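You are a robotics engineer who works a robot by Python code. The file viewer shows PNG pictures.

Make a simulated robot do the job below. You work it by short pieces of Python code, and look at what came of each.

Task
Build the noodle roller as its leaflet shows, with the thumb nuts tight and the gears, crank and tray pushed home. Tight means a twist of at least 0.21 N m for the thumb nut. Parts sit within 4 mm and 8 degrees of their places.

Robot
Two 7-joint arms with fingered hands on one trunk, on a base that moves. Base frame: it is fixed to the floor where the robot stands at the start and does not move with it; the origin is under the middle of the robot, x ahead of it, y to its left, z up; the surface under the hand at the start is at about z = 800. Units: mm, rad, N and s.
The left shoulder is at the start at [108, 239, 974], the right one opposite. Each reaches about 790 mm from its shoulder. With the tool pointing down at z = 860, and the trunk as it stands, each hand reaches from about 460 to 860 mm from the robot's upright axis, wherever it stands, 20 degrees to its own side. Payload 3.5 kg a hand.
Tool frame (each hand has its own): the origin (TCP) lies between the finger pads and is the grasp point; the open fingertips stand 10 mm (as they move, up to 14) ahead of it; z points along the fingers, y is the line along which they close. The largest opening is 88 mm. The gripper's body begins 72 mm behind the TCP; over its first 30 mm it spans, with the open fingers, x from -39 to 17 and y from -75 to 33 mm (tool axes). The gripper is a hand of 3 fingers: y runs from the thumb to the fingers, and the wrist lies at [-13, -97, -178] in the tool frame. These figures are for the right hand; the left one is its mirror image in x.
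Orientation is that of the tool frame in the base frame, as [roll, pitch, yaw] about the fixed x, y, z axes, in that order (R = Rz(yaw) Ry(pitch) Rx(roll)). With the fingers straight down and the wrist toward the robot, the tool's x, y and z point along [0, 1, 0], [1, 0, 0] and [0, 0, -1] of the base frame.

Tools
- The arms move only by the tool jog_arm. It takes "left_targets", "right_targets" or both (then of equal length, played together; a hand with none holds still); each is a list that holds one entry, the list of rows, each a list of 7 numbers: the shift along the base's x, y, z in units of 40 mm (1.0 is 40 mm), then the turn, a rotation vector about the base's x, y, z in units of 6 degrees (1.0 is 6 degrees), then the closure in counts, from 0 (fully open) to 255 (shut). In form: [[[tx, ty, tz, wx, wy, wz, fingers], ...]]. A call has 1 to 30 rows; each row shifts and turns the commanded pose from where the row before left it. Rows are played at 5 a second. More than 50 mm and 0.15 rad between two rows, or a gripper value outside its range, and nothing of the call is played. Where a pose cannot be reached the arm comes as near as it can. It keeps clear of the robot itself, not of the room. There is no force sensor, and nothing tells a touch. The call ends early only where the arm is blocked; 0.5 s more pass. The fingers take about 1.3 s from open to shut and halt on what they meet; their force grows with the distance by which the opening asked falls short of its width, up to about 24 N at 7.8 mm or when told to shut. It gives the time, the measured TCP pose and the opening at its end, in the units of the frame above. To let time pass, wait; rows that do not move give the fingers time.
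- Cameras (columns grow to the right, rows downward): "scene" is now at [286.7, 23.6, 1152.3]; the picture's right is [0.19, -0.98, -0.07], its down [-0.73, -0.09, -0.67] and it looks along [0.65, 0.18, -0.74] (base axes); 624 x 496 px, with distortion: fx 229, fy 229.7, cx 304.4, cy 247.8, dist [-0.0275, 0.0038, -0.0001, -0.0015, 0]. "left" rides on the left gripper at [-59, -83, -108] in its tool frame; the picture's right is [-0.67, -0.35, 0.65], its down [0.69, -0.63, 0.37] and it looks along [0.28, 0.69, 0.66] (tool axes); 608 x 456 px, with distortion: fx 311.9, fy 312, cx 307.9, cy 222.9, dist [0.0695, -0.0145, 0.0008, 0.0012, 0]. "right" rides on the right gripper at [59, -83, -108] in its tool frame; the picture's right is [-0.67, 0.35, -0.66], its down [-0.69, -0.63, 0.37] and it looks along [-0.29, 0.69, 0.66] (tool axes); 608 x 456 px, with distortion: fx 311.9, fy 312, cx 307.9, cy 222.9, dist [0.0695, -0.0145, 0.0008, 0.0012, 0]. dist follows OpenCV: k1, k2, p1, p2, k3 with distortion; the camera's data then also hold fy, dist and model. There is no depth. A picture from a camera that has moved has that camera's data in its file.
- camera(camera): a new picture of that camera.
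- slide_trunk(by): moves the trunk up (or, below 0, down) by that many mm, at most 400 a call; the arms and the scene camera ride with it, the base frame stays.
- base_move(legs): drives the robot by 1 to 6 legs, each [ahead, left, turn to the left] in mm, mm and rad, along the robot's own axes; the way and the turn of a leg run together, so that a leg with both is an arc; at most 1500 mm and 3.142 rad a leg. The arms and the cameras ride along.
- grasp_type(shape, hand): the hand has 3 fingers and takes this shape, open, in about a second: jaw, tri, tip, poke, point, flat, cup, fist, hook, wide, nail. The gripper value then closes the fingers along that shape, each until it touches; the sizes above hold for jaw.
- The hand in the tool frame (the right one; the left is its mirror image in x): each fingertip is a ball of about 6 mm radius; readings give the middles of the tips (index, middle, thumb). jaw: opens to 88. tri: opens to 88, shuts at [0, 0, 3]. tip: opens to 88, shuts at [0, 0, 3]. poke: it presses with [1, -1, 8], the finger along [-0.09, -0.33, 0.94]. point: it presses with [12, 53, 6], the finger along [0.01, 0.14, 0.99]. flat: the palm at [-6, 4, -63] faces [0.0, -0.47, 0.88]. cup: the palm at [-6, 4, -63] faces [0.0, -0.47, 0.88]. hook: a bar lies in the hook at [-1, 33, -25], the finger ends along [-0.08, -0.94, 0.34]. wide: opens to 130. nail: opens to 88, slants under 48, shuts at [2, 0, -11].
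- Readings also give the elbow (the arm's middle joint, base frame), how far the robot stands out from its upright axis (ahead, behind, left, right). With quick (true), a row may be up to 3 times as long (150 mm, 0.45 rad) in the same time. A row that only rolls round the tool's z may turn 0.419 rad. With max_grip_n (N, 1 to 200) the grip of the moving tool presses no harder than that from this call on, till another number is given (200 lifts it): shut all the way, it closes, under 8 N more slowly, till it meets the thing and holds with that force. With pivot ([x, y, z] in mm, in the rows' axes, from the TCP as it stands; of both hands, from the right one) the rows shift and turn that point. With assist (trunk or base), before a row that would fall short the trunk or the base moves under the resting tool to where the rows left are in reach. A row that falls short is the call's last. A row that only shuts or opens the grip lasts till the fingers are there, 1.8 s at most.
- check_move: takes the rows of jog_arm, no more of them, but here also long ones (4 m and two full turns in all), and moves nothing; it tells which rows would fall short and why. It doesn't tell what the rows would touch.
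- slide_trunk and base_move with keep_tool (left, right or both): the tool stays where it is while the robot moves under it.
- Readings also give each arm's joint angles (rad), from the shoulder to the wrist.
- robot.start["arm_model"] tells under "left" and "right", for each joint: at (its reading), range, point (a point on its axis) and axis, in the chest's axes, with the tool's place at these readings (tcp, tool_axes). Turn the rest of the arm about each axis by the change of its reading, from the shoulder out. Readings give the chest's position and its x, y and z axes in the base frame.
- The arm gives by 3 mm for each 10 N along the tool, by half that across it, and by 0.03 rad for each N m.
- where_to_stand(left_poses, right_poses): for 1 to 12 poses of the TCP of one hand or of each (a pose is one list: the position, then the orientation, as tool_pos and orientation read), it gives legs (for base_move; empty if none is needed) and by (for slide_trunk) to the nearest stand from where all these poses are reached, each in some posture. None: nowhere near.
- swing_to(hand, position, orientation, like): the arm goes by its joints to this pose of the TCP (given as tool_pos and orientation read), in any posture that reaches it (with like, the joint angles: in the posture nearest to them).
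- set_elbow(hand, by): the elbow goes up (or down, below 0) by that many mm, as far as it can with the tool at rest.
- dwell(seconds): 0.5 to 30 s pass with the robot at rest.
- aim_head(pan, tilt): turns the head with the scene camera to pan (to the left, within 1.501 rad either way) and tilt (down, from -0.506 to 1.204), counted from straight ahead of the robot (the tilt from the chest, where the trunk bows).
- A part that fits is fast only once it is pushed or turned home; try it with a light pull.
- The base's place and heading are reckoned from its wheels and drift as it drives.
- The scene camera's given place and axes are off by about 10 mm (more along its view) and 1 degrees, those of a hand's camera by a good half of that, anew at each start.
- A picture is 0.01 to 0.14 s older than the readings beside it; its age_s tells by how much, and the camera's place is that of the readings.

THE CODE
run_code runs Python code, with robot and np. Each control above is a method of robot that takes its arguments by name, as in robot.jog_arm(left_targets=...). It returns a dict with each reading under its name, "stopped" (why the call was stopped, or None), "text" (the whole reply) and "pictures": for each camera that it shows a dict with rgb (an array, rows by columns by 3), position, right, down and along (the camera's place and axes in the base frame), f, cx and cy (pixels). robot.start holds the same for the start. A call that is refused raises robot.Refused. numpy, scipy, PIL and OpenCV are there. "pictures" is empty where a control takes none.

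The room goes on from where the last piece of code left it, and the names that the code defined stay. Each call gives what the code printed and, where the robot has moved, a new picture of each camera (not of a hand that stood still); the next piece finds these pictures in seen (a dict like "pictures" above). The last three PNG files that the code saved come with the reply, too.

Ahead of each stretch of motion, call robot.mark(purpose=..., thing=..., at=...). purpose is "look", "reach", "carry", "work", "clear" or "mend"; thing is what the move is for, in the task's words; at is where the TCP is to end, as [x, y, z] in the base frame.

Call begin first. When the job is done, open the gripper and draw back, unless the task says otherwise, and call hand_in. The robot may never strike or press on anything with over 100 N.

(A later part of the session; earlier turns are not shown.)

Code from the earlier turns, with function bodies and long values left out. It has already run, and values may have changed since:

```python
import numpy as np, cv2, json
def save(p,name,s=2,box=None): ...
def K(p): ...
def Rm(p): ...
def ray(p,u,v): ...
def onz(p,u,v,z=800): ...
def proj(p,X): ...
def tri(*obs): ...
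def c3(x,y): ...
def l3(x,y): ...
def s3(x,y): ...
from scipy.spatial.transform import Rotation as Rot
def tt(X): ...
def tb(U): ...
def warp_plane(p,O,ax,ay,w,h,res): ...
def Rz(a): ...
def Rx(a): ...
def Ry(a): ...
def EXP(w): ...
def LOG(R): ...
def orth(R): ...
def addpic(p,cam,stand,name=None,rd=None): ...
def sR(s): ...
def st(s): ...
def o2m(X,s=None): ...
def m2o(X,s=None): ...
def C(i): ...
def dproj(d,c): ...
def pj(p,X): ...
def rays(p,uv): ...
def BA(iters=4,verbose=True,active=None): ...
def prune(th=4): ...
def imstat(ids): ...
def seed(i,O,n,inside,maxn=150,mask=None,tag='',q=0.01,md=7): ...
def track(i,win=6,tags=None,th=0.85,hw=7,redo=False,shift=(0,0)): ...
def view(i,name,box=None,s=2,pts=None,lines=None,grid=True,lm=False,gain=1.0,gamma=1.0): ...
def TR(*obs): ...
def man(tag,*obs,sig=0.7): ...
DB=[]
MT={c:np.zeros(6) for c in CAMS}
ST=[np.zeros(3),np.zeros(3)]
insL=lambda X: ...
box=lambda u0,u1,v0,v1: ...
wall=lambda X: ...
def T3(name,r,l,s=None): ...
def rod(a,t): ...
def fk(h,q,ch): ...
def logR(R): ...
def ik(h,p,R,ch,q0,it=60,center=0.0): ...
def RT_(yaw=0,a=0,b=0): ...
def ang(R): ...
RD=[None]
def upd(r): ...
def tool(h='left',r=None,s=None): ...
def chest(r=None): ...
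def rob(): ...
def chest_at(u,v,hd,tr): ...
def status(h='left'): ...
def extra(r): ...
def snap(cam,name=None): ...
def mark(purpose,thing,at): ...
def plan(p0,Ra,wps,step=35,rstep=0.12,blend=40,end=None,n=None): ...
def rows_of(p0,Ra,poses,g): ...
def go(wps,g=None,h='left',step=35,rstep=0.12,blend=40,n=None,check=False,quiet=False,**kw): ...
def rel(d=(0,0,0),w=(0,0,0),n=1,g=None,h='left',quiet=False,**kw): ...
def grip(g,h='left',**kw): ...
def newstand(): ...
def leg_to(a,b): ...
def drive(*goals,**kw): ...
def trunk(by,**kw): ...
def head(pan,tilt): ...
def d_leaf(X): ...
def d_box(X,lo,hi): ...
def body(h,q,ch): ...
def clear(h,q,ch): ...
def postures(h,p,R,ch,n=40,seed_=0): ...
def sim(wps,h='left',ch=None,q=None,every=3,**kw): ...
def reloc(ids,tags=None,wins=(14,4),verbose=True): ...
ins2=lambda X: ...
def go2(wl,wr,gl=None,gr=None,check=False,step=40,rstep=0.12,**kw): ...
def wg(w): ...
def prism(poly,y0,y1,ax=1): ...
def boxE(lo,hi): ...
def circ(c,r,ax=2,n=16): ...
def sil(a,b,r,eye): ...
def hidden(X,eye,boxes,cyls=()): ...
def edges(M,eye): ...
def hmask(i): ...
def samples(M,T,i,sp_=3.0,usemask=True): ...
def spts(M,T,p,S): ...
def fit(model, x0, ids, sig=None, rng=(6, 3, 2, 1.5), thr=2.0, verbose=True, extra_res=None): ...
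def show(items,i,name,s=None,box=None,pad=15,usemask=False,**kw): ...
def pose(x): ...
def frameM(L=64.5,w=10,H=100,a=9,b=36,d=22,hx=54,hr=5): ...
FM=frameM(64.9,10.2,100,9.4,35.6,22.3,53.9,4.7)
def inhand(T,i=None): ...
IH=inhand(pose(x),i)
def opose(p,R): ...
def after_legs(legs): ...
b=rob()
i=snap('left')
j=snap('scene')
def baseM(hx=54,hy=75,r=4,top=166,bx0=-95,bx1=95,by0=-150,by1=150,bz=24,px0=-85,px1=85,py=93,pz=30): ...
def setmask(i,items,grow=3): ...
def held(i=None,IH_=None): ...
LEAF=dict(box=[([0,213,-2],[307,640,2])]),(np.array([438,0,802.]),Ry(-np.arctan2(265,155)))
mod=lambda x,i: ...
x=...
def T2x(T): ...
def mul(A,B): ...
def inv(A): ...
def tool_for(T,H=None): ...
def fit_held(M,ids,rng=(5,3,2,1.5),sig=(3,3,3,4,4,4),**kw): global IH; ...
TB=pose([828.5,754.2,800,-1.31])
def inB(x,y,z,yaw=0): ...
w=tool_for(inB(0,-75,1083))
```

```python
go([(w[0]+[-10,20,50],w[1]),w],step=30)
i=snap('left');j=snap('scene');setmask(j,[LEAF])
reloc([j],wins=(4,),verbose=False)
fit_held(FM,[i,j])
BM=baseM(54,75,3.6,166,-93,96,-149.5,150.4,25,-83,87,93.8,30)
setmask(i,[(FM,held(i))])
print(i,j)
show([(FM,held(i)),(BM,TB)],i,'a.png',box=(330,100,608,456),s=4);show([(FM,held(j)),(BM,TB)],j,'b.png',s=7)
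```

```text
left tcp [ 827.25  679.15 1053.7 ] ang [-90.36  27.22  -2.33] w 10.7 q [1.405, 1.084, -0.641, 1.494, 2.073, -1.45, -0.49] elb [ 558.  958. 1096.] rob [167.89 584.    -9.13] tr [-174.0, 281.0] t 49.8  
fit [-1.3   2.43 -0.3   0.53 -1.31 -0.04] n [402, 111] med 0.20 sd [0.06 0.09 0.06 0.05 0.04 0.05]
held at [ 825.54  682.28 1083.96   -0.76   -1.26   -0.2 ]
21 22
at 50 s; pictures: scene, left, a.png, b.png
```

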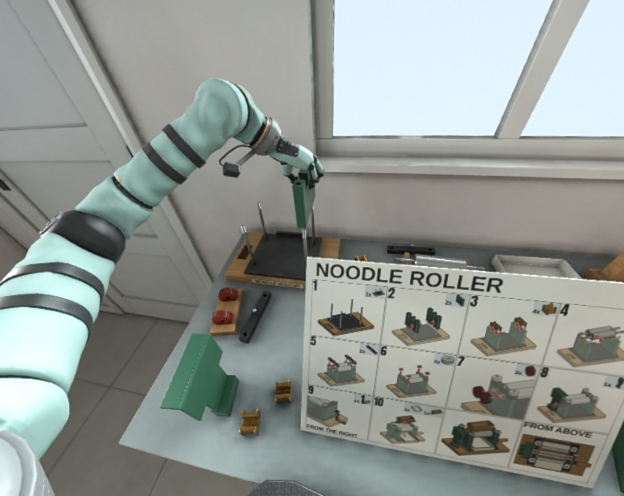

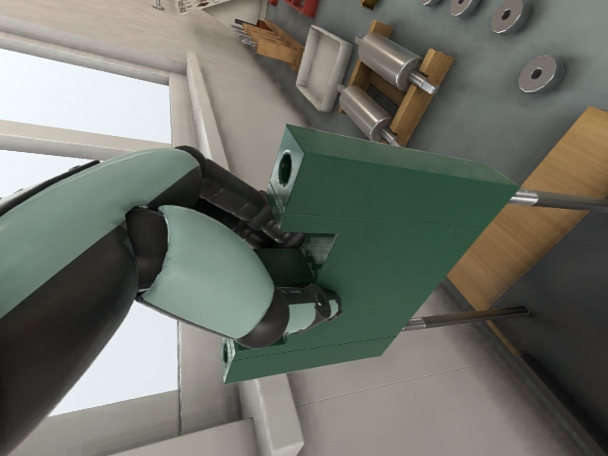

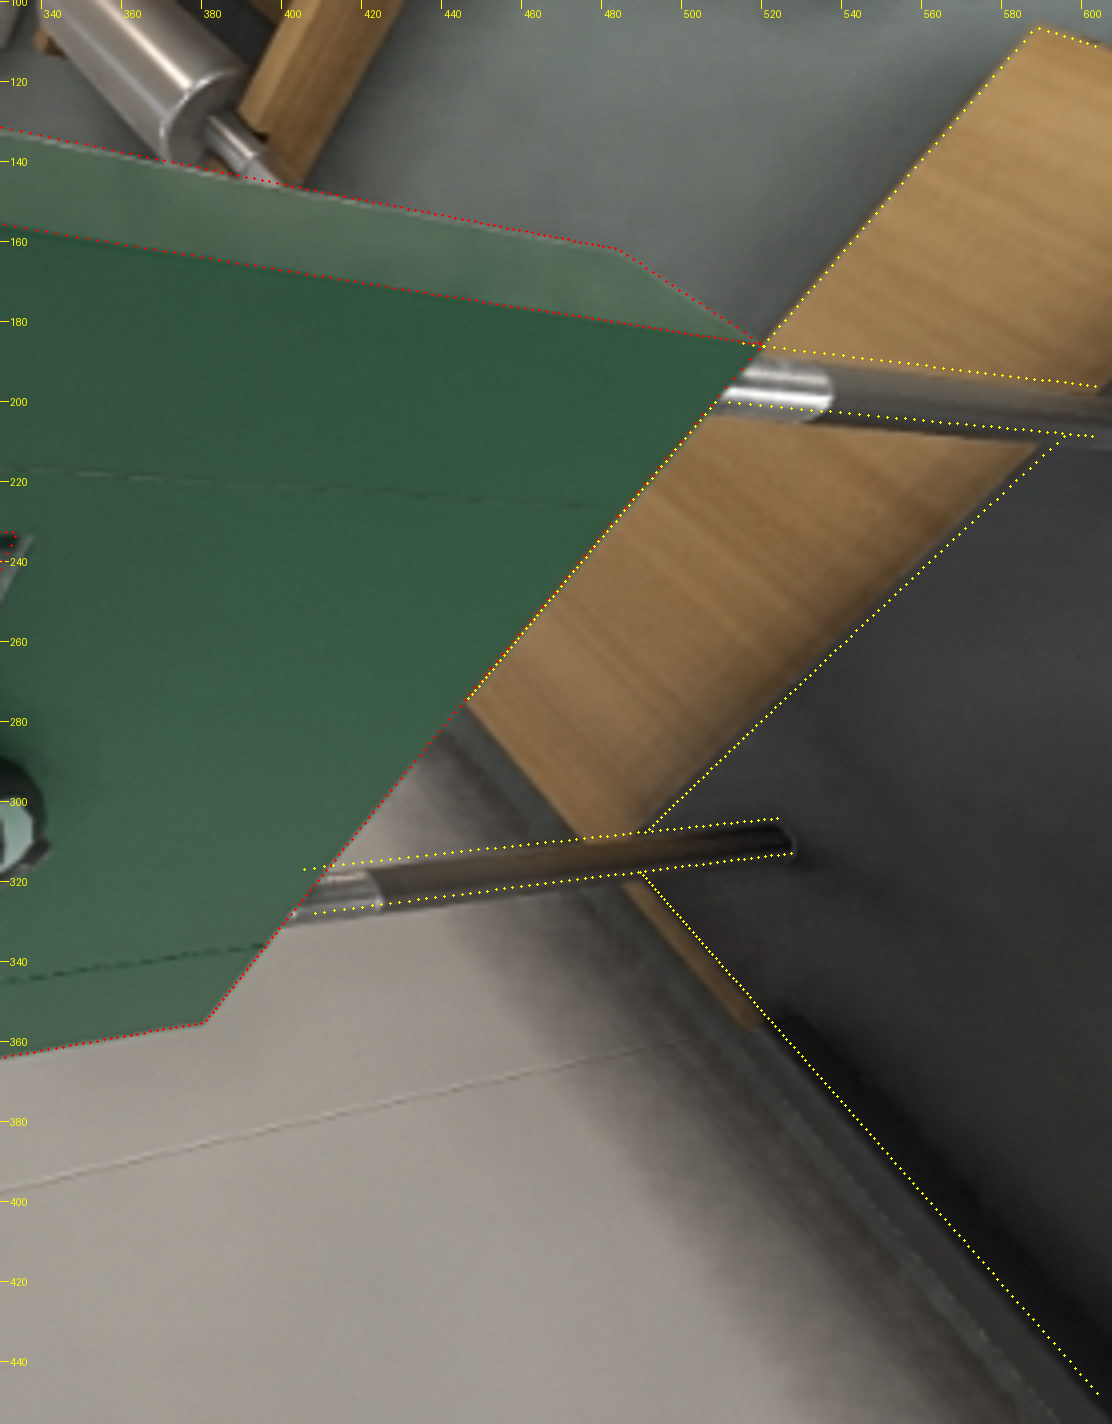

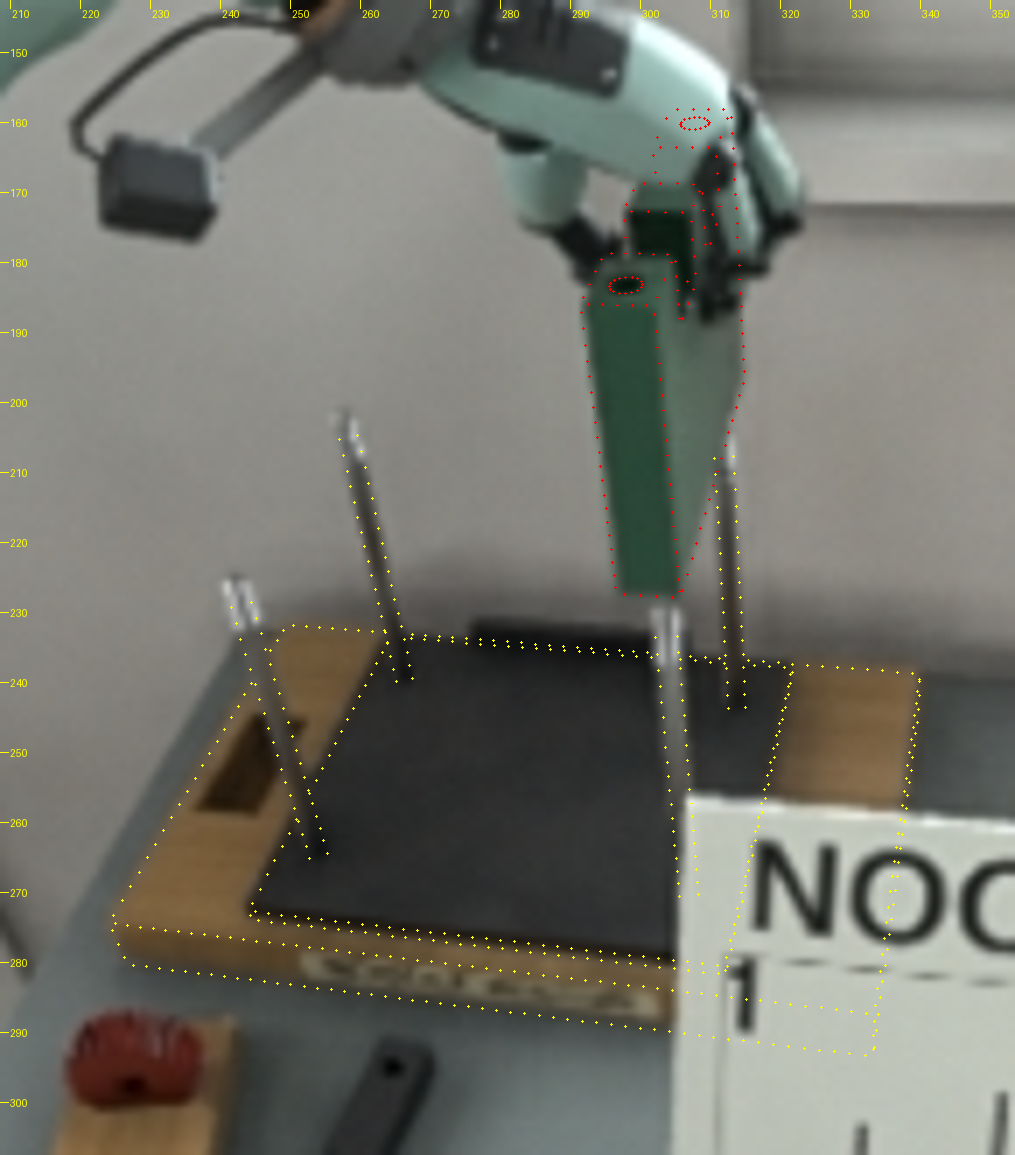

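```python
def postsM(r=3.5,rt=4.0,top=166,hx=54,hy=75):
    cy=[]
    for a in(-1,1):
        for b in(-1,1): cy+=[([a*hx,b*hy,32],[a*hx,b*hy,top-18],r),([a*hx,b*hy,top-15],[a*hx,b*hy,top-3],rt)]
    return dict(E=[],cyl=cy)
setmask(j,[(FM,held(j))])
xs=fit(lambda x,k:(postsM(x[3],x[4]),pose([x[0],x[1],800,x[2]])),[828.5,754.2,-1.31,3.5,4],[i,j],rng=(3,2,1.5))
xs2=fit(lambda x,k:(postsM(x[3],x[4]),pose([x[0],x[1],800,x[2]])),xs,[i,j,19,20],rng=(3,2,1.5))
xs3=fit(lambda x,k:(postsM(x[3],x[4]),pose([x[0],x[1],800,x[2]])),xs,[i,19],rng=(3,2,1.5))
mi,mj=DB[i].pop('mask'),DB[j].pop('mask')
x0=T2x(held(i))
xa=fit(lambda x,k:(FM,pose(x)),x0,[i],rng=(3,2,1.5))
xb=fit(lambda x,k:(FM,pose(x)),x0,[j],sig=[.3,3,3,.3,.3,.3],rng=(3,2,1.5))
print(RD[0]['left_fingertips'],DB[i]['d'],DB[j]['d'])
for x_ in(xa,xb): print([ (pose(x_)[0]+pose(x_)[1]@[a,0,-100]) for a in(-54,54)])
for x_ in(xs,xs2,xs3): print([ (np.r_[x_[:2],966]+Rz(np.radians(x_[2]))@[a,-75,0]) for a in(-54,54)])
```

```text
fit [828.98 753.62  -1.14   2.79   2.58] n [118, 71] med 0.21 sd [0.13 0.39 0.24 0.06 0.17]
fit [828.96 753.25  -0.93   2.8    2.56] n [119, 71, 94, 77] med 0.23 sd [0.12 0.11 0.05 0.05 0.15]
fit [829.26 752.95  -0.95   2.88   2.52] n [116, 93] med 0.21 sd [0.15 0.14 0.05 0.06 0.17]
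fit [ 825.48  682.32 1083.97   -0.77   -1.29   -0.21] n [402] med 0.19 sd [0.06 0.1  0.07 0.05 0.04 0.05]
fit [ 825.55  682.16 1084.28   -0.71   -1.29   -0.18] n [108] med 0.23 sd [0.21 0.29 0.37 0.17 0.2  0.19]
[[-4.1, 11.9, 3.9], [8.9, 12.0, 2.7], [0.4, -14.4, 3.3]] [0. 0. 0. 0. 0. 0.] [-0.24  0.13 -0.11  0.   -0.   -0.  ]
[array([773.74, 682.64, 982.78]), array([881.7 , 681.19, 985.21])]
[array([773.82, 682.49, 983.09]), array([881.78, 681.16, 985.53])]
[array([773.5 , 679.71, 966.  ]), array([881.48, 677.57, 966.  ])]
[array([773.75, 679.14, 966.  ]), array([881.74, 677.39, 966.  ])]
[array([774.02, 678.85, 966.  ]), array([882.  , 677.06, 966.  ])]
at 50 s; pictures: none, as the robot has not moved
```

```python
TB=pose([829.1,753.1,800,-0.95]);fit_held(FM,[i,j],rng=(2,1.5))
w=tool_for(inB(0,-75,1071))
go(w,n=2)
i=snap('left');j=snap('scene');setmask(j,[LEAF]);reloc([j],wins=(4,),verbose=False);DB[j].pop('mask')
fit_held(FM,[i,j])
def relB(T): return T2x(mul(inv(TB),T))+[0,0,800,0,0,0]
print('rel',relB(held(i)),[mul(inv(TB),mul(held(i),pose([a,0,-100,0])))[0] for a in(-54,54)])
setmask(i,[(FM,held(i))]);setmask(j,[(FM,held(j)),LEAF])
xs=fit(lambda x,k:(postsM(3,3.4),pose([x[0],x[1],800,x[2]])),[829.1,753.1,-.95],[i,j],sig=[1,1,.1],rng=(3,2,1.5))
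show([(FM,held(i)),(postsM(3,3.4),TB)],i,'a.png',box=(370,150,608,390),s=5)
```

```text
fit [-0.03  0.02  0.01 -0.01 -0.02 -0.  ] n [405, 110] med 0.20 sd [0.06 0.09 0.07 0.05 0.04 0.05]
held at [ 825.5   682.3  1083.97   -0.77   -1.27   -0.21]
left tcp [ 828.52  674.99 1040.9 ] ang [-90.4   26.3   -1.98] w 10.7 q [1.398, 1.061, -0.654, 1.478, 2.061, -1.445, -0.492] elb [ 561.  953. 1092.] rob [167.82 584.03  -9.11] tr [-174.0, 281.0] t 50.8  
fit [ 1.6  -0.84 -0.49  0.06  0.05 -0.05] n [402, 108] med 0.18 sd [0.06 0.09 0.07 0.05 0.04 0.05]
held at [ 828.91  677.07 1070.72   -0.6    -0.3     0.05]
rel [   1.07  -76.03 1070.72    0.35   -0.3     0.05] [array([-52.4 , -76.27, 170.44]), array([ 55.6 , -75.61, 171.01])]
fit [830.29 753.48  -0.96] n [118, 64] med 0.25 sd [0.12 0.16 0.07]
at 51 s; pictures: scene, left, a.png
```

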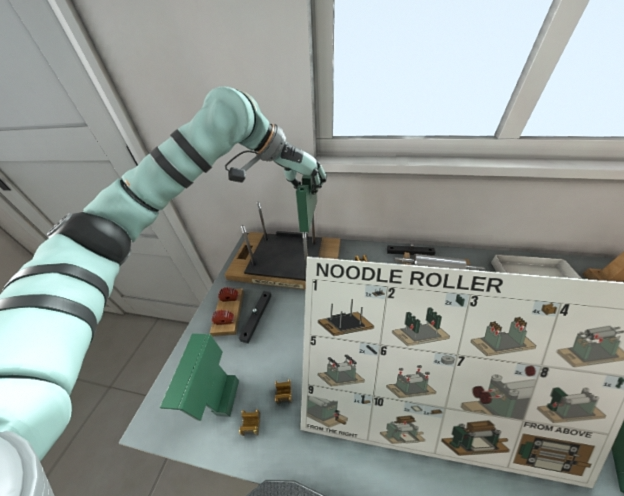

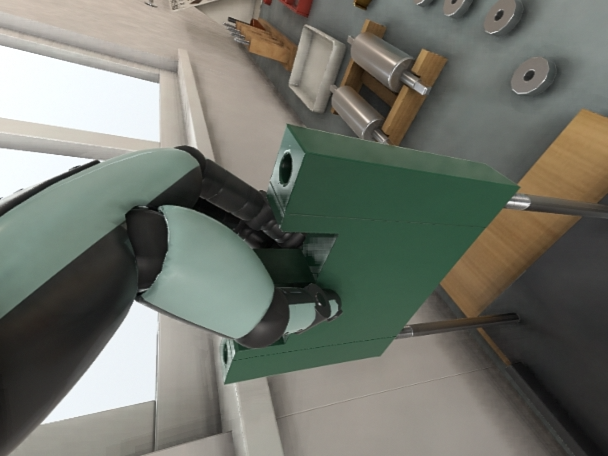

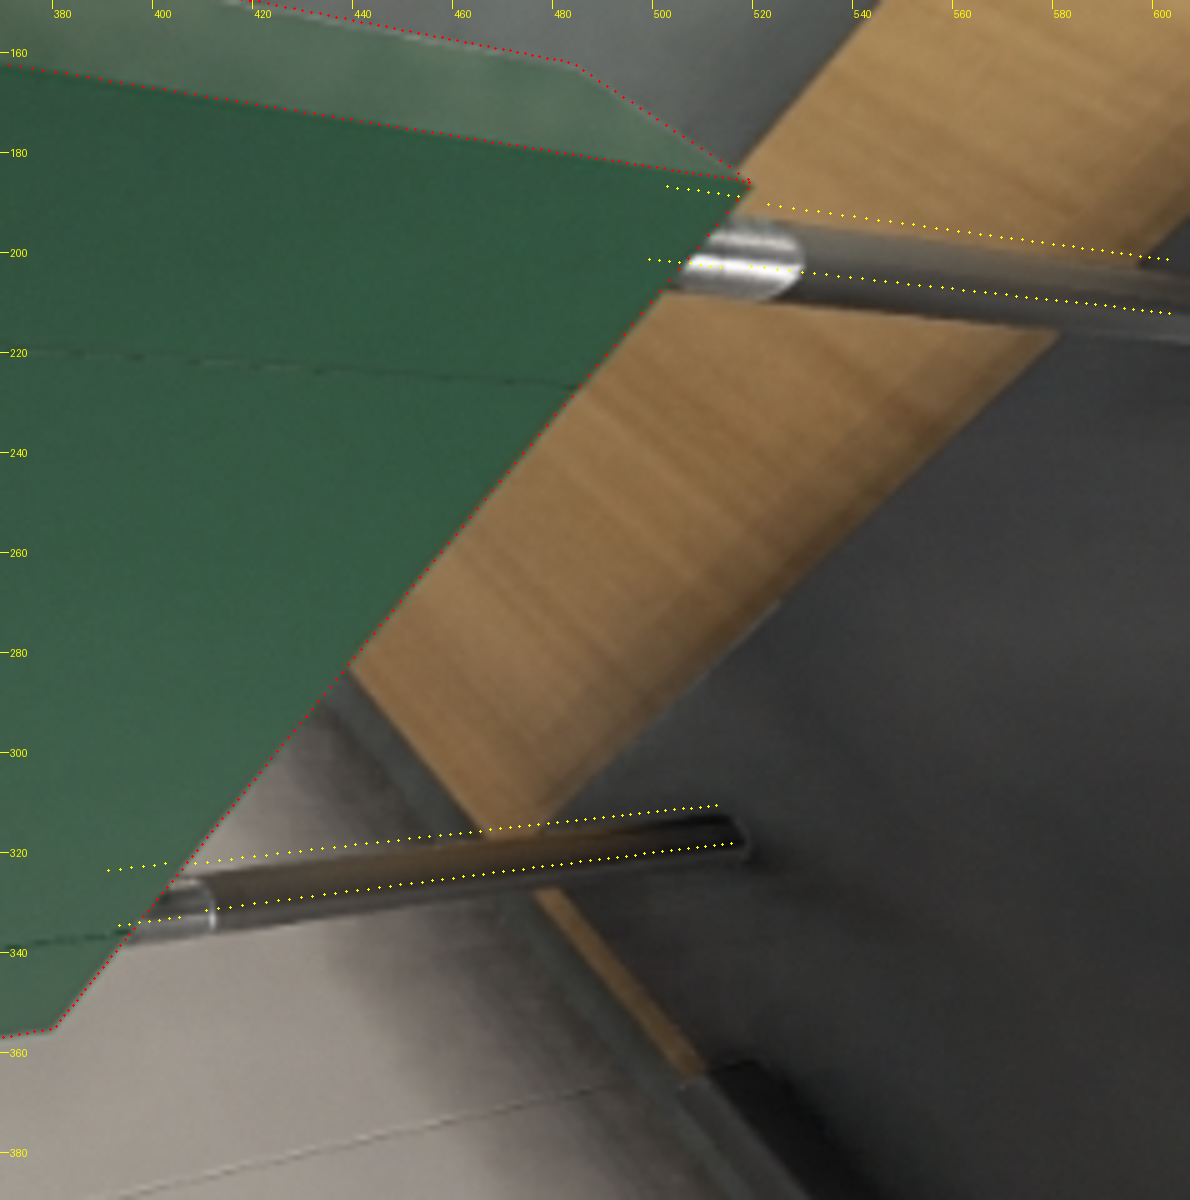

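```python
for d in DB:
    if d['cam']=='left' and d['rd']:
        R=Rot.from_euler('xyz',d['rd']['left_orientation']).as_matrix();t=np.array(d['rd']['left_tool_pos'])
        print(d['id'],R.T@(d['tn']-t),np.degrees(LOG(R.T@d['Rn'])))
R=Rot.from_euler('xyz',robot.start['left_orientation']).as_matrix();t=np.array(robot.start['left_tool_pos']);print(R.T@(DB[1]['tn']-t),np.degrees(LOG(R.T@DB[1]['Rn'])))
for k in range(3):
    r=robot.camera(camera='left');print(r['pictures']['left']['position'],r['pictures']['left']['along'],r['pictures']['left']['age_s'],r['text'])
print(DB[i]['tn'],seen['left']['position'])
```

```text
12 [ -59.16  -83.49 -107.59] [ -41.5   -46.92 -130.89]
14 [ -58.44  -82.77 -107.87] [ -41.56  -46.8  -130.91]
16 [ -58.97  -82.75 -107.52] [ -41.6   -46.86 -130.71]
17 [ -59.24  -82.71 -108.93] [ -41.57  -46.83 -130.88]
19 [ -59.85  -82.28 -109.08] [ -41.5   -46.87 -130.78]
21 [ -60.29  -84.5  -109.42] [ -41.61  -46.8  -130.74]
23 [ -58.81  -83.43 -108.53] [ -41.38  -46.76 -130.88]
[ -59.39  -81.88 -107.31] [ -41.63  -47.   -130.64]
[ 549.5  901.8 1109.5] [ 0.67 -0.6  -0.45] 0.049 taken
[ 549.5  901.8 1109.5] [ 0.67 -0.6  -0.45] 0.049 taken
[ 549.5  901.8 1109.5] [ 0.67 -0.6  -0.45] 0.049 taken
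[ 549.5  901.8 1109.5] [ 549.5  901.8 1109.5]
at 51 s; pictures: none, as the robot has not moved
```

```python
src=r'''
MNT=(np.array([-59.2,-83.0,-108.2]),EXP(np.radians([-41.53,-46.85,-130.8])))
def CT(i):
    p=C(i);return p['position'],Rm(p).T
def tool_i(i):
    e=MT['left'];return mul(CT(i),inv(mul(MNT,(e[:3],EXP(e[3:])))))
def held(i=None,IH_=None): return mul(tool_i(i) if i is not None else tool(),IH_ or IH)
def inhand(T,i): return mul(inv(tool_i(i)),T)
CUR=[None,None]
_tool0=globals().get('_tool0',tool)
def tool(h='left',r=None,s=None):
    if h=='left' and r is None and CUR[0] is not None and CUR[1] is RD[0]: return tool_i(CUR[0])
    return _tool0(h,r,s)
def snap(cam,name=None):
    r=robot.camera(camera=cam);i=addpic(r['pictures'][cam],cam,len(ST)-1,name,rd={k:v for k,v in RD[0].items() if k!='pictures'})
    if cam=='left': CUR[:]=[i,RD[0]]
    return i
def dT(i,x):
    # motion of the model that equals a camera shift x (camera axes, mm and deg)
    T=CT(i);return mul(mul(T,inv((np.array(x[:3]),EXP(np.radians(x[3:6]))))),inv(T))
def merge(items):
    M=dict(E=[],cyl=[],box=[],occ=[])
    for m,T in items:
        f=lambda P:T[0]+np.array(P,float)@T[1].T
        M['E']+=[f(e) for e in m['E']]
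        for k in('cyl','occ'): M[k]+=[(f(a),f(b),r) for a,b,r in m.get(k,[])]
        for lo,hi in m.get('box',[]): a,b=f(lo),f(hi);M['box'].append((np.minimum(a,b),np.maximum(a,b)))
    return M
def locate(i,M,T=None,sig=(.8,.8,.8,.08,.08,.08),rng=(4,2.5,1.5,1.5),verbose=True):
    T=T or TB;d0=DB[i]['d']*[1,1,1,57.3,57.3,57.3];sig=np.array(sig)
    x=fit(lambda x,k:(M,mul(dT(i,x),T)),np.zeros(6),[i],rng=rng,verbose=verbose,extra_res=lambda x:(x+d0)/sig)
    DB[i]['d']=DB[i]['d']+x*[1,1,1,1/57.3,1/57.3,1/57.3];return x
def relB(T): return T2x(mul(inv(TB),T))+[0,0,800,0,0,0]
def fit_held(M,ids,rng=(5,3,2,1.5),sig=(3,3,3,4,4,4),**kw):
    global IH
    ms={i:DB[i].pop('mask',None) for i in ids};T0=held(ids[0])
    x=fit(lambda x,i:(M,mul(T0,pose(x))),np.zeros(6),ids,sig=sig,rng=rng,**kw);IH=mul(IH,pose(x));print('held at',T2x(held(ids[0])),'in base',relB(held(ids[0])))
    for i in ids:
        if ms[i] is not None: DB[i]['mask']=ms[i]
    return x
'''
exec(src);open('mod.py','a').write(src)
CUR[:]=[23,RD[0]]
fit_held(FM,[23])
def baseM(hx=54,hy=75,r=4,bx0=-95,bx1=95,by0=-150,by1=150,bz=24,px0=-85,px1=85,py=93,pz=30):
    top=166;E=boxE([bx0,by0,0],[bx1,by1,bz]);E=[e for e in E if e[:,2].max()>1]+[e for e in boxE([px0,-py,bz],[px1,py,pz]) if e[:,2].min()>bz+.5];cy=[]
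    for a in(-1,1):
        for b in(-1,1): cy.append(([a*hx,b*hy,pz+6],[a*hx,b*hy,top-18],r))
    return dict(E=E,box=[([bx0,by0,0],[bx1,by1,bz]),([px0,-py,bz],[px1,py,pz])],cyl=cy)
ids=[19,21,23,20,9,8];sh=ids[:3]
def mod(x,i):
    T=pose([x[0],x[1],800,x[2]])
    if i in sh: k=15+3*sh.index(i);T=(T[0]+x[k:k+3],T[1])
    return baseM(*x[3:15]),T
x=fit(mod,np.r_[829.5,753.5,-1.1,54,75,4,-94,95,-150,150,25,-84,86,94,30,0,0,0,0.5,0,0,2,0.5,0],ids,sig=np.r_[3,3,1,.2,.2,.1,3,3,3,3,2,3,3,3,2,[.6]*9],rng=(3,2,1.5,1.5))
show([mod(x,23)],23,'a.png',box=(370,90,608,456),s=4);show([mod(x,19)],19,'b.png',box=(390,180,608,430),s=5)
```

```text
fit [-0.17 -0.65 -0.19 -0.01 -0.1  -0.08] n [402] med 0.17 sd [0.06 0.1  0.07 0.05 0.04 0.05]
held at [ 828.95  677.   1070.68   -0.57   -0.31    0.06] in base [   1.12  -76.09 1070.68    0.38   -0.31    0.06]
fit [ 828.93  754.33   -1.25   53.97   74.82    3.93  -94.36   95.2  -149.51  150.77   26.72  -86.46   86.73   95.36   31.86    0.74   -0.37    0.16
    0.66    0.57   -0.06    1.9     0.57    0.14] n [294, 315, 278, 182, 331, 295] med 0.18 sd [0.23 0.1  0.04 0.09 0.08 0.03 0.2  0.37 0.22 0.16 0.36 0.21 0.22 0.12 0.37 0.2  0.17 0.33 0.21 0.17 0.28 0.2  0.16 0.27]
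at 51 s; pictures: a.png, b.png
```

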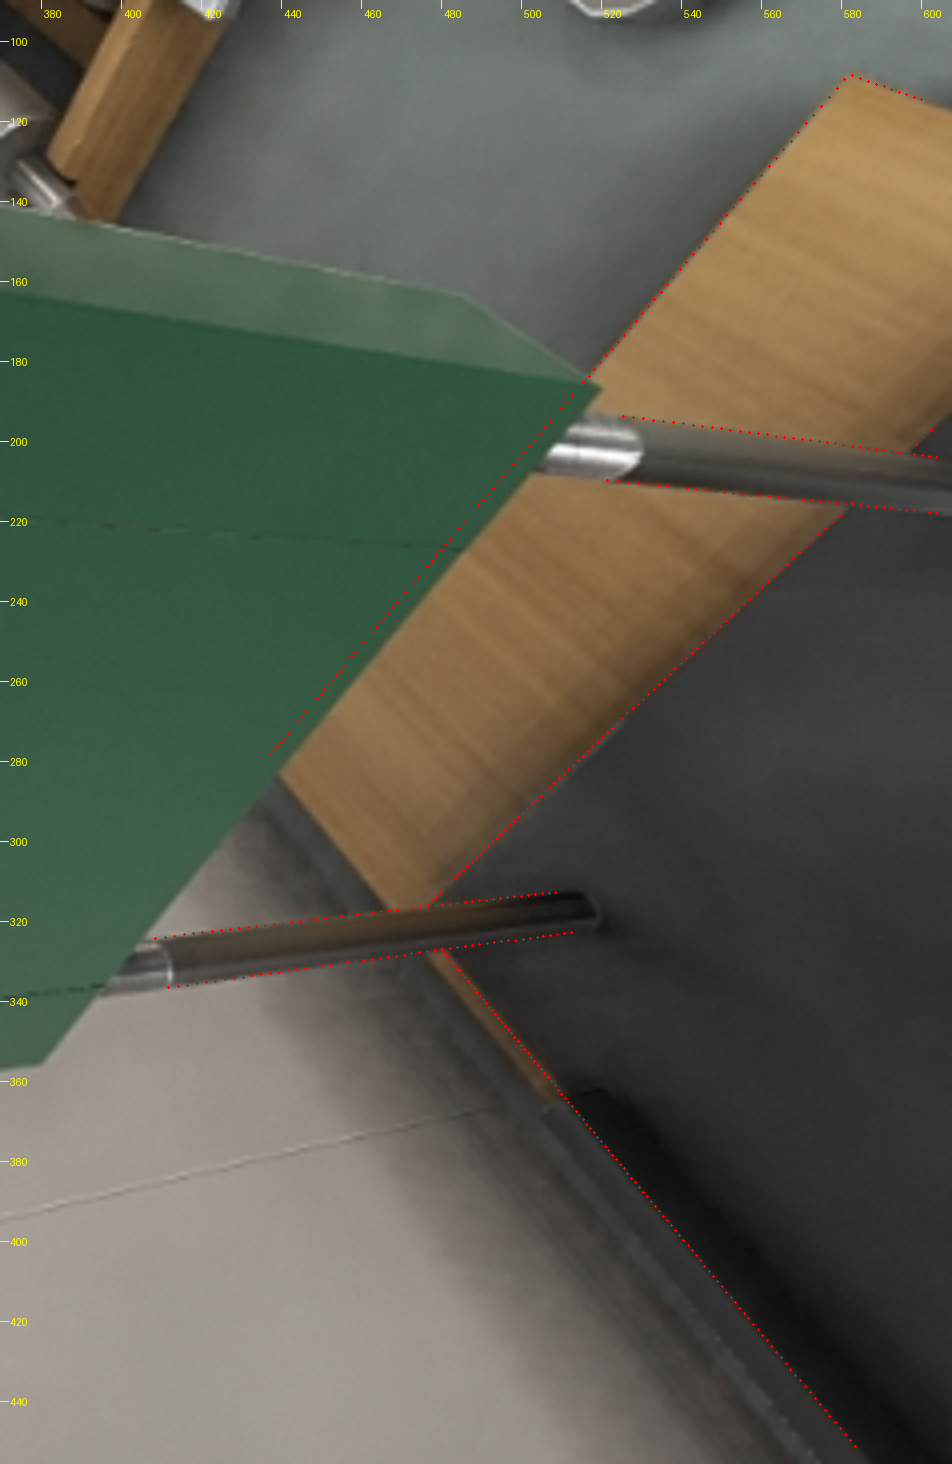

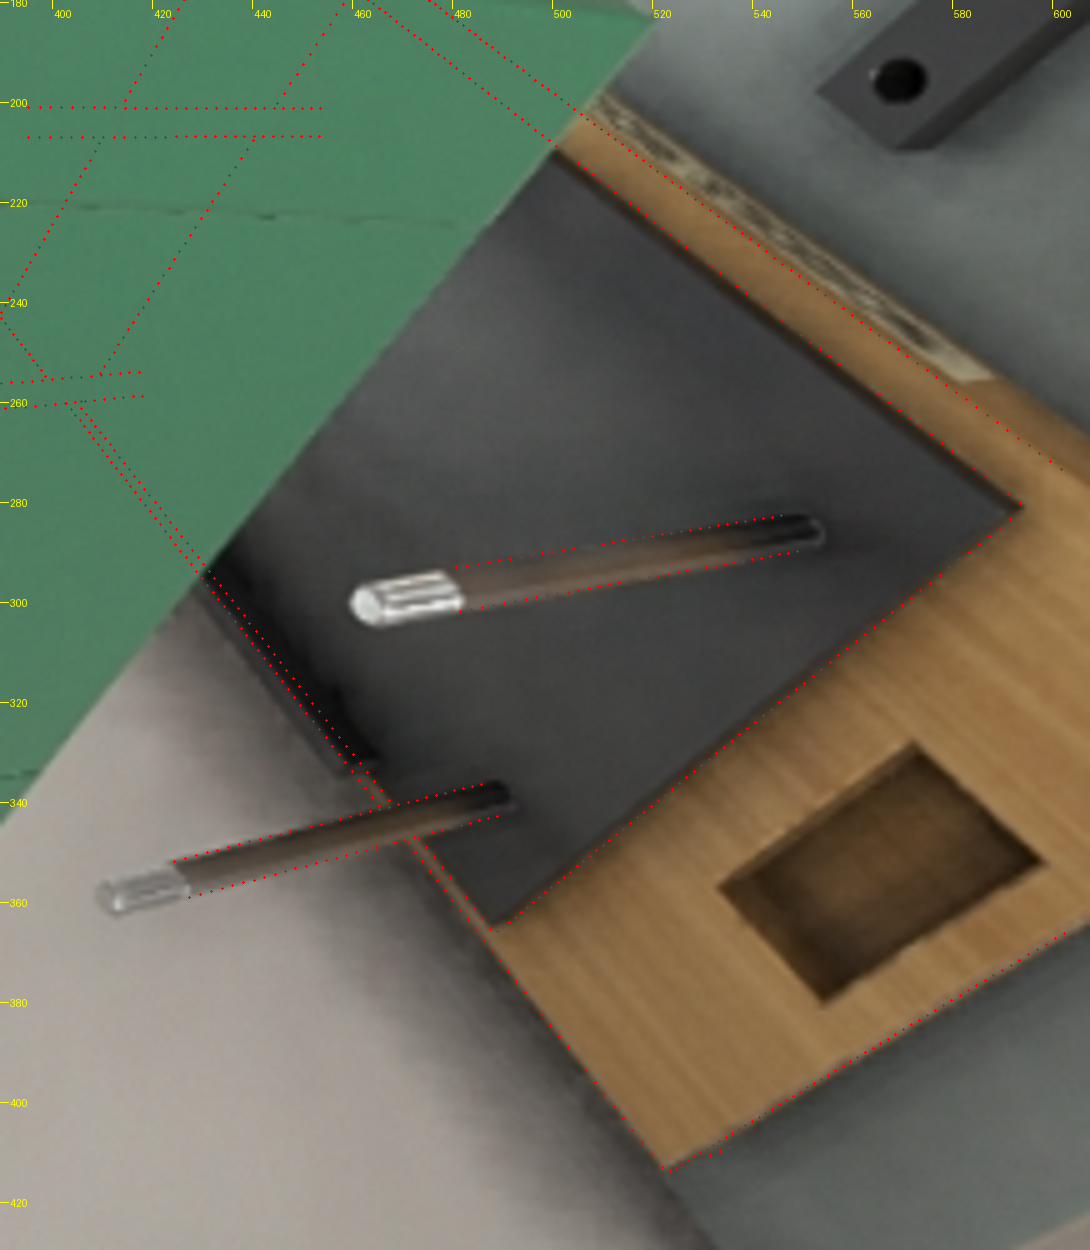

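```python
TB=pose([829.4,754.4,800,-1.25]);BM=baseM(54,75,3.95,-94.6,95,-150,150.4,26.6,-86.5,86.6,95.3,31.8)
locate(23,BM);print(relB(held(23)),[mul(inv(TB),mul(held(23),pose([a,0,-100,0])))[0] for a in(-54,54)])
T=inB(0,-75,1069);w=tool_for(T);w2=tool_for(inB(0,-75,1054))
p0,R0_=tool();rows=rows_of(p0,R0_,[w,w,(w[0]*.6+w2[0]*.4,w[1]),w2],255);r=upd(robot.jog_arm(left_targets=[rows]));status();print('aim',w2[0])
i=snap('left');setmask(i,[(FM,held(i))]);locate(i,BM);fit_held(FM,[i])
```

```text
fit [ 0.2  -1.32 -0.38  0.04  0.02 -0.04] n [278] med 0.19 sd [0.27 0.17 0.23 0.04 0.05 0.03]
[  -0.11  -77.92 1070.66    0.67   -0.25    0.04] [array([-53.67, -78.48, 170.42]), array([ 54.33, -77.22, 170.9 ])]
left tcp [ 826.97  678.11 1035.2 ] ang [-91.08  26.13  -2.33] w 11.0 q [1.375, 1.056, -0.644, 1.466, 2.068, -1.44, -0.527] elb [ 560.  954. 1086.] rob [167.84 584.    -9.1 ] tr [-174.0, 281.0] t 52.1  
aim [ 827.31  678.17 1024.37]
fit [ 0.9  -1.55 -0.93  0.02  0.06 -0.07] n [279] med 0.20 sd [0.27 0.17 0.23 0.04 0.05 0.03]
fit [ 1.6  -1.34  0.54 -2.41  0.36  1.86] n [291] med 0.17 sd [0.09 0.13 0.09 0.06 0.06 0.08]
held at [ 827.92  677.33 1065.21   -3.75    0.19    1.55] in base [   0.2   -77.09 1065.21   -2.5     0.19    1.55]
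at 52 s; pictures: scene, left
```

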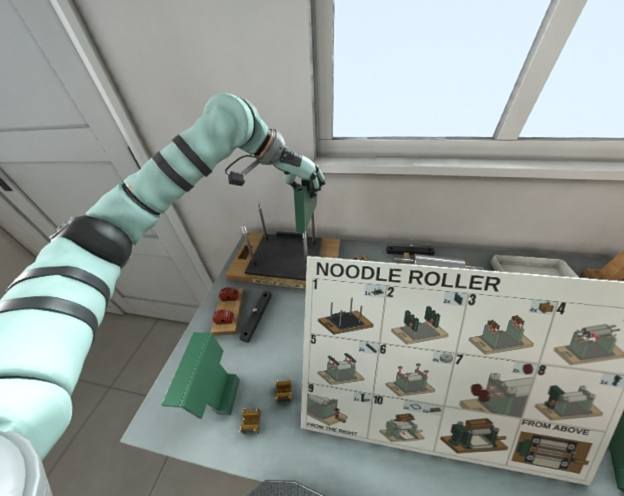

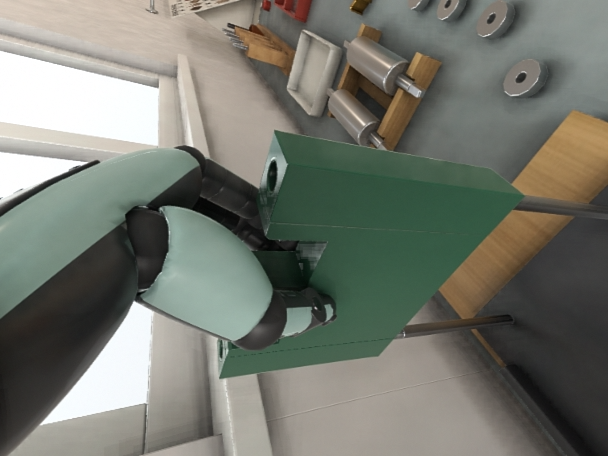

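```python
j=snap('scene');setmask(j,[LEAF]);reloc([j],wins=(4,),verbose=False);DB[j].pop('mask')
fit_held(FM,[i],rng=(10,6,3,2,1.5))
print([mul(inv(TB),mul(held(i),pose([a,0,-100,0])))[0] for a in(-54,54)],DB[i]['d'],DB[23]['d'])
show([(FM,held(i)),(BM,TB)],i,'a.png',box=(200,100,608,400),s=3.5);show([(FM,held(i)),(BM,TB)],j,'b.png',box=(270,150,340,270),s=10)
```

```text
fit [ 0.99  0.1   0.44 -0.28  0.73  0.11] n [354] med 0.27 sd [0.08 0.12 0.08 0.05 0.05 0.08]
held at [ 830.97  677.33 1066.13   -4.01    0.84    1.67] in base [   3.25  -77.02 1066.13   -2.76    0.84    1.67]
[array([-52.02, -71.44, 166.98]), array([ 55.85, -76.64, 165.38])] [0. 0. 0. 0. 0. 0.] [0. 0. 0. 0. 0. 0.]
at 52 s; pictures: a.png, b.png
```

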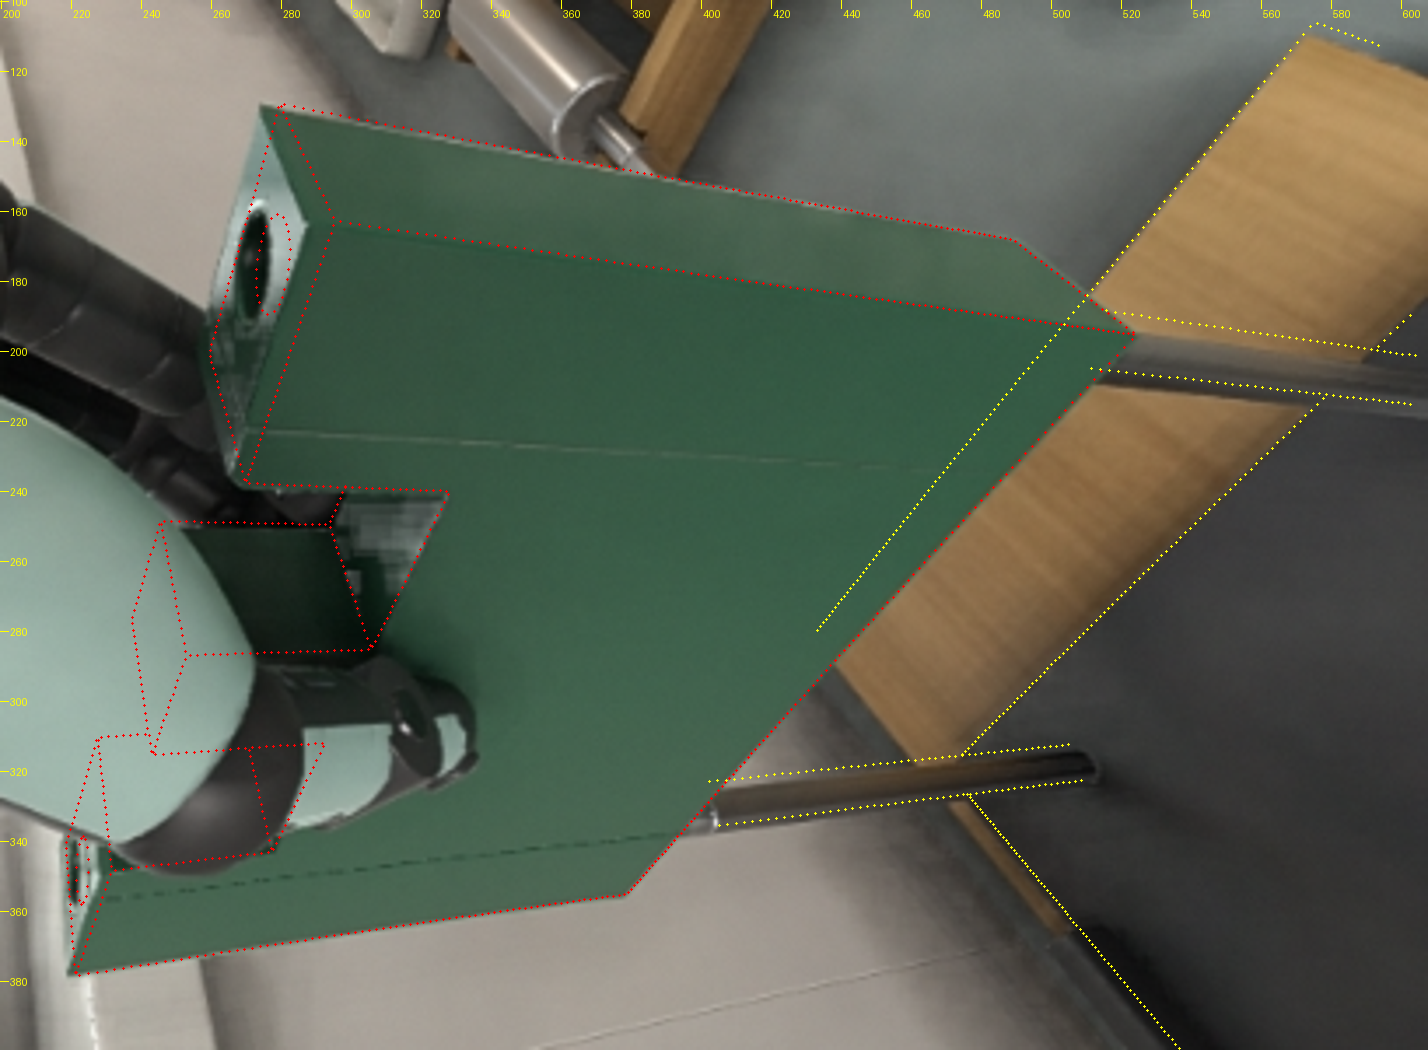

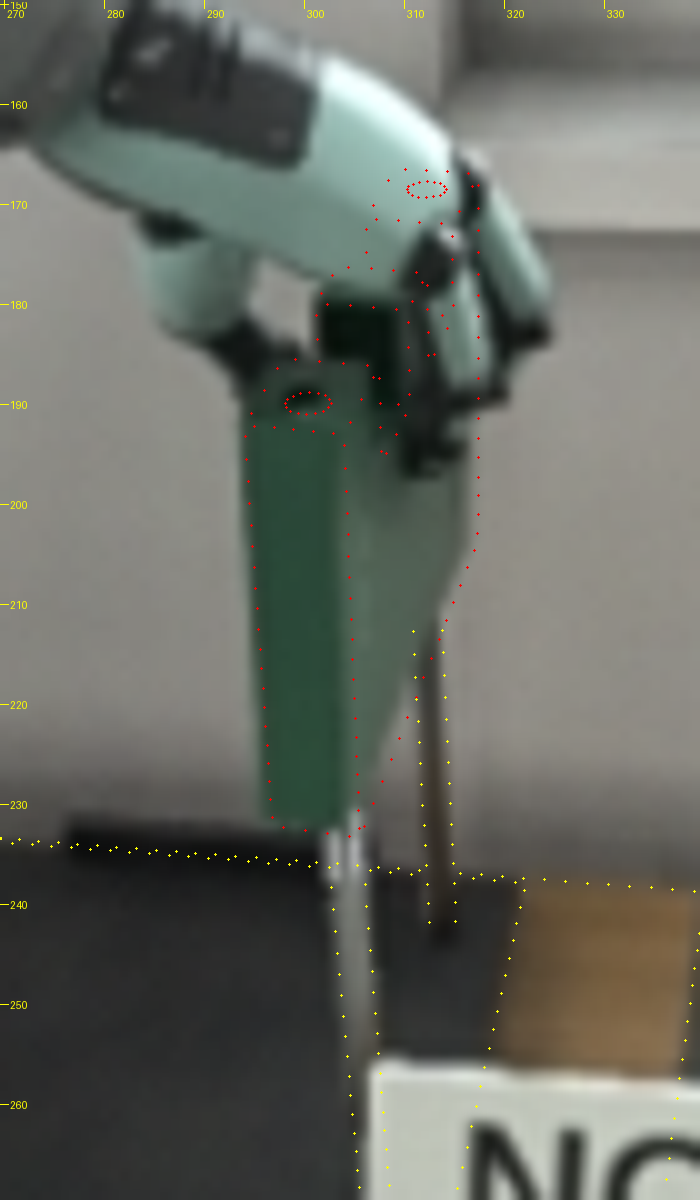

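```python
s_=open('vis.py').read().replace("pr([o_i+6*i+j],[1/s_[j]],d['d'][j]/s_[j])","pr([o_i+6*i+j],[1/s_[j]],(d['d'][j]-d.get('d0',np.zeros(6))[j])/s_[j])");open('vis.py','w').write(s_);exec(s_)
src=r'''
_locate=locate
def locate(i,*a,**k):
    x=_locate(i,*a,**k);DB[i]['d0']=DB[i]['d'].copy();return x
def fit_held2(M,i,j,rng=(4,2.5,1.5,1.5),sig=(3,3,3,4,4,4,.7),setIH=True):
    # hand picture i (with a free scale about its camera) and head picture j
    global IH
    ms={k:DB[k].pop('mask',None) for k in(i,j)};T0=held(i);c=C(i)['position']
    def mod(x,k):
        T=mul(T0,pose(x[:6]))
        if k==i: T=(c+(T[0]-c)*(1+x[6]/100),T[1])
        return M,T
    x=fit(mod,np.zeros(7),[i,j],sig=sig,rng=rng);T=mod(x,j)[1]
    if setIH: IH=mul(IH,pose(x[:6]))
    for k in ms:
        if ms[k] is not None: DB[k]['mask']=ms[k]
    print('in base',relB(T));return T
'''
exec(src);open('mod.py','a').write(src)
def holes(T): return [mul(inv(TB),mul(T,pose([a,0,-100,0])))[0] for a in(-54,54)]
IHs=IH
locate(25,BM);setmask(26,[LEAF,(FM,held(25))]);locate(26,BM,sig=(1.5,1.5,1.5,.1,.1,.1))
IH=inhand(mul(TB,pose([1.5,-77,266,-2.7,0.5,1.6])),25)
T=fit_held2(FM,25,26,rng=(8,5,3,2,1.5));print(holes(T));IHs=IH
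show([(FM,T),(BM,TB)],25,'a.png',box=(200,100,608,400),s=3.5);show([(FM,T),(BM,TB)],26,'b.png',box=(270,150,340,270),s=10)
locate(23,BM);locate(24,BM,sig=(1.5,1.5,1.5,.1,.1,.1));IH=inhand(mul(TB,pose([0,-77.5,270.7,.6,-.25,0])),23)
T=fit_held2(FM,23,24);print(holes(T));IH=IHs
show([(FM,T),(BM,TB)],24,'c.png',box=(270,150,340,270),s=10)
```

```text
fit [ 0.93 -1.65 -0.89  0.02  0.06 -0.07] n [279] med 0.20 sd [0.27 0.17 0.23 0.04 0.05 0.03]
fit [-0.06 -0.5   0.39 -0.01  0.04  0.01] n [172] med 0.23 sd [0.65 0.67 0.89 0.06 0.05 0.07]
fit [-0.58  0.21  1.51 -0.36  0.98  0.56  0.22] n [388, 106] med 0.25 sd [0.24 0.19 0.08 0.05 0.04 0.06 0.24]
in base [   0.94  -76.8  1067.52   -3.03    1.49    2.15]
[array([-55.36, -70.06, 169.02]), array([ 52.45, -75.77, 166.22])]
fit [ 0.23 -1.41 -0.33  0.04  0.02 -0.04] n [278] med 0.19 sd [0.27 0.17 0.23 0.04 0.05 0.03]
fit [-0.01 -0.36  0.24  0.01  0.04  0.01] n [173] med 0.22 sd [0.65 0.67 0.89 0.06 0.05 0.07]
fit [-0.23 -0.28  0.06  0.04  0.01  0.03  0.09] n [403, 108] med 0.19 sd [0.21 0.19 0.09 0.05 0.04 0.05 0.23]
in base [  -0.23  -77.78 1070.76    0.64   -0.24    0.03]
[array([-53.81, -78.33, 170.53]), array([ 54.18, -77.13, 170.98])]
at 52 s; pictures: a.png, b.png, c.png
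```

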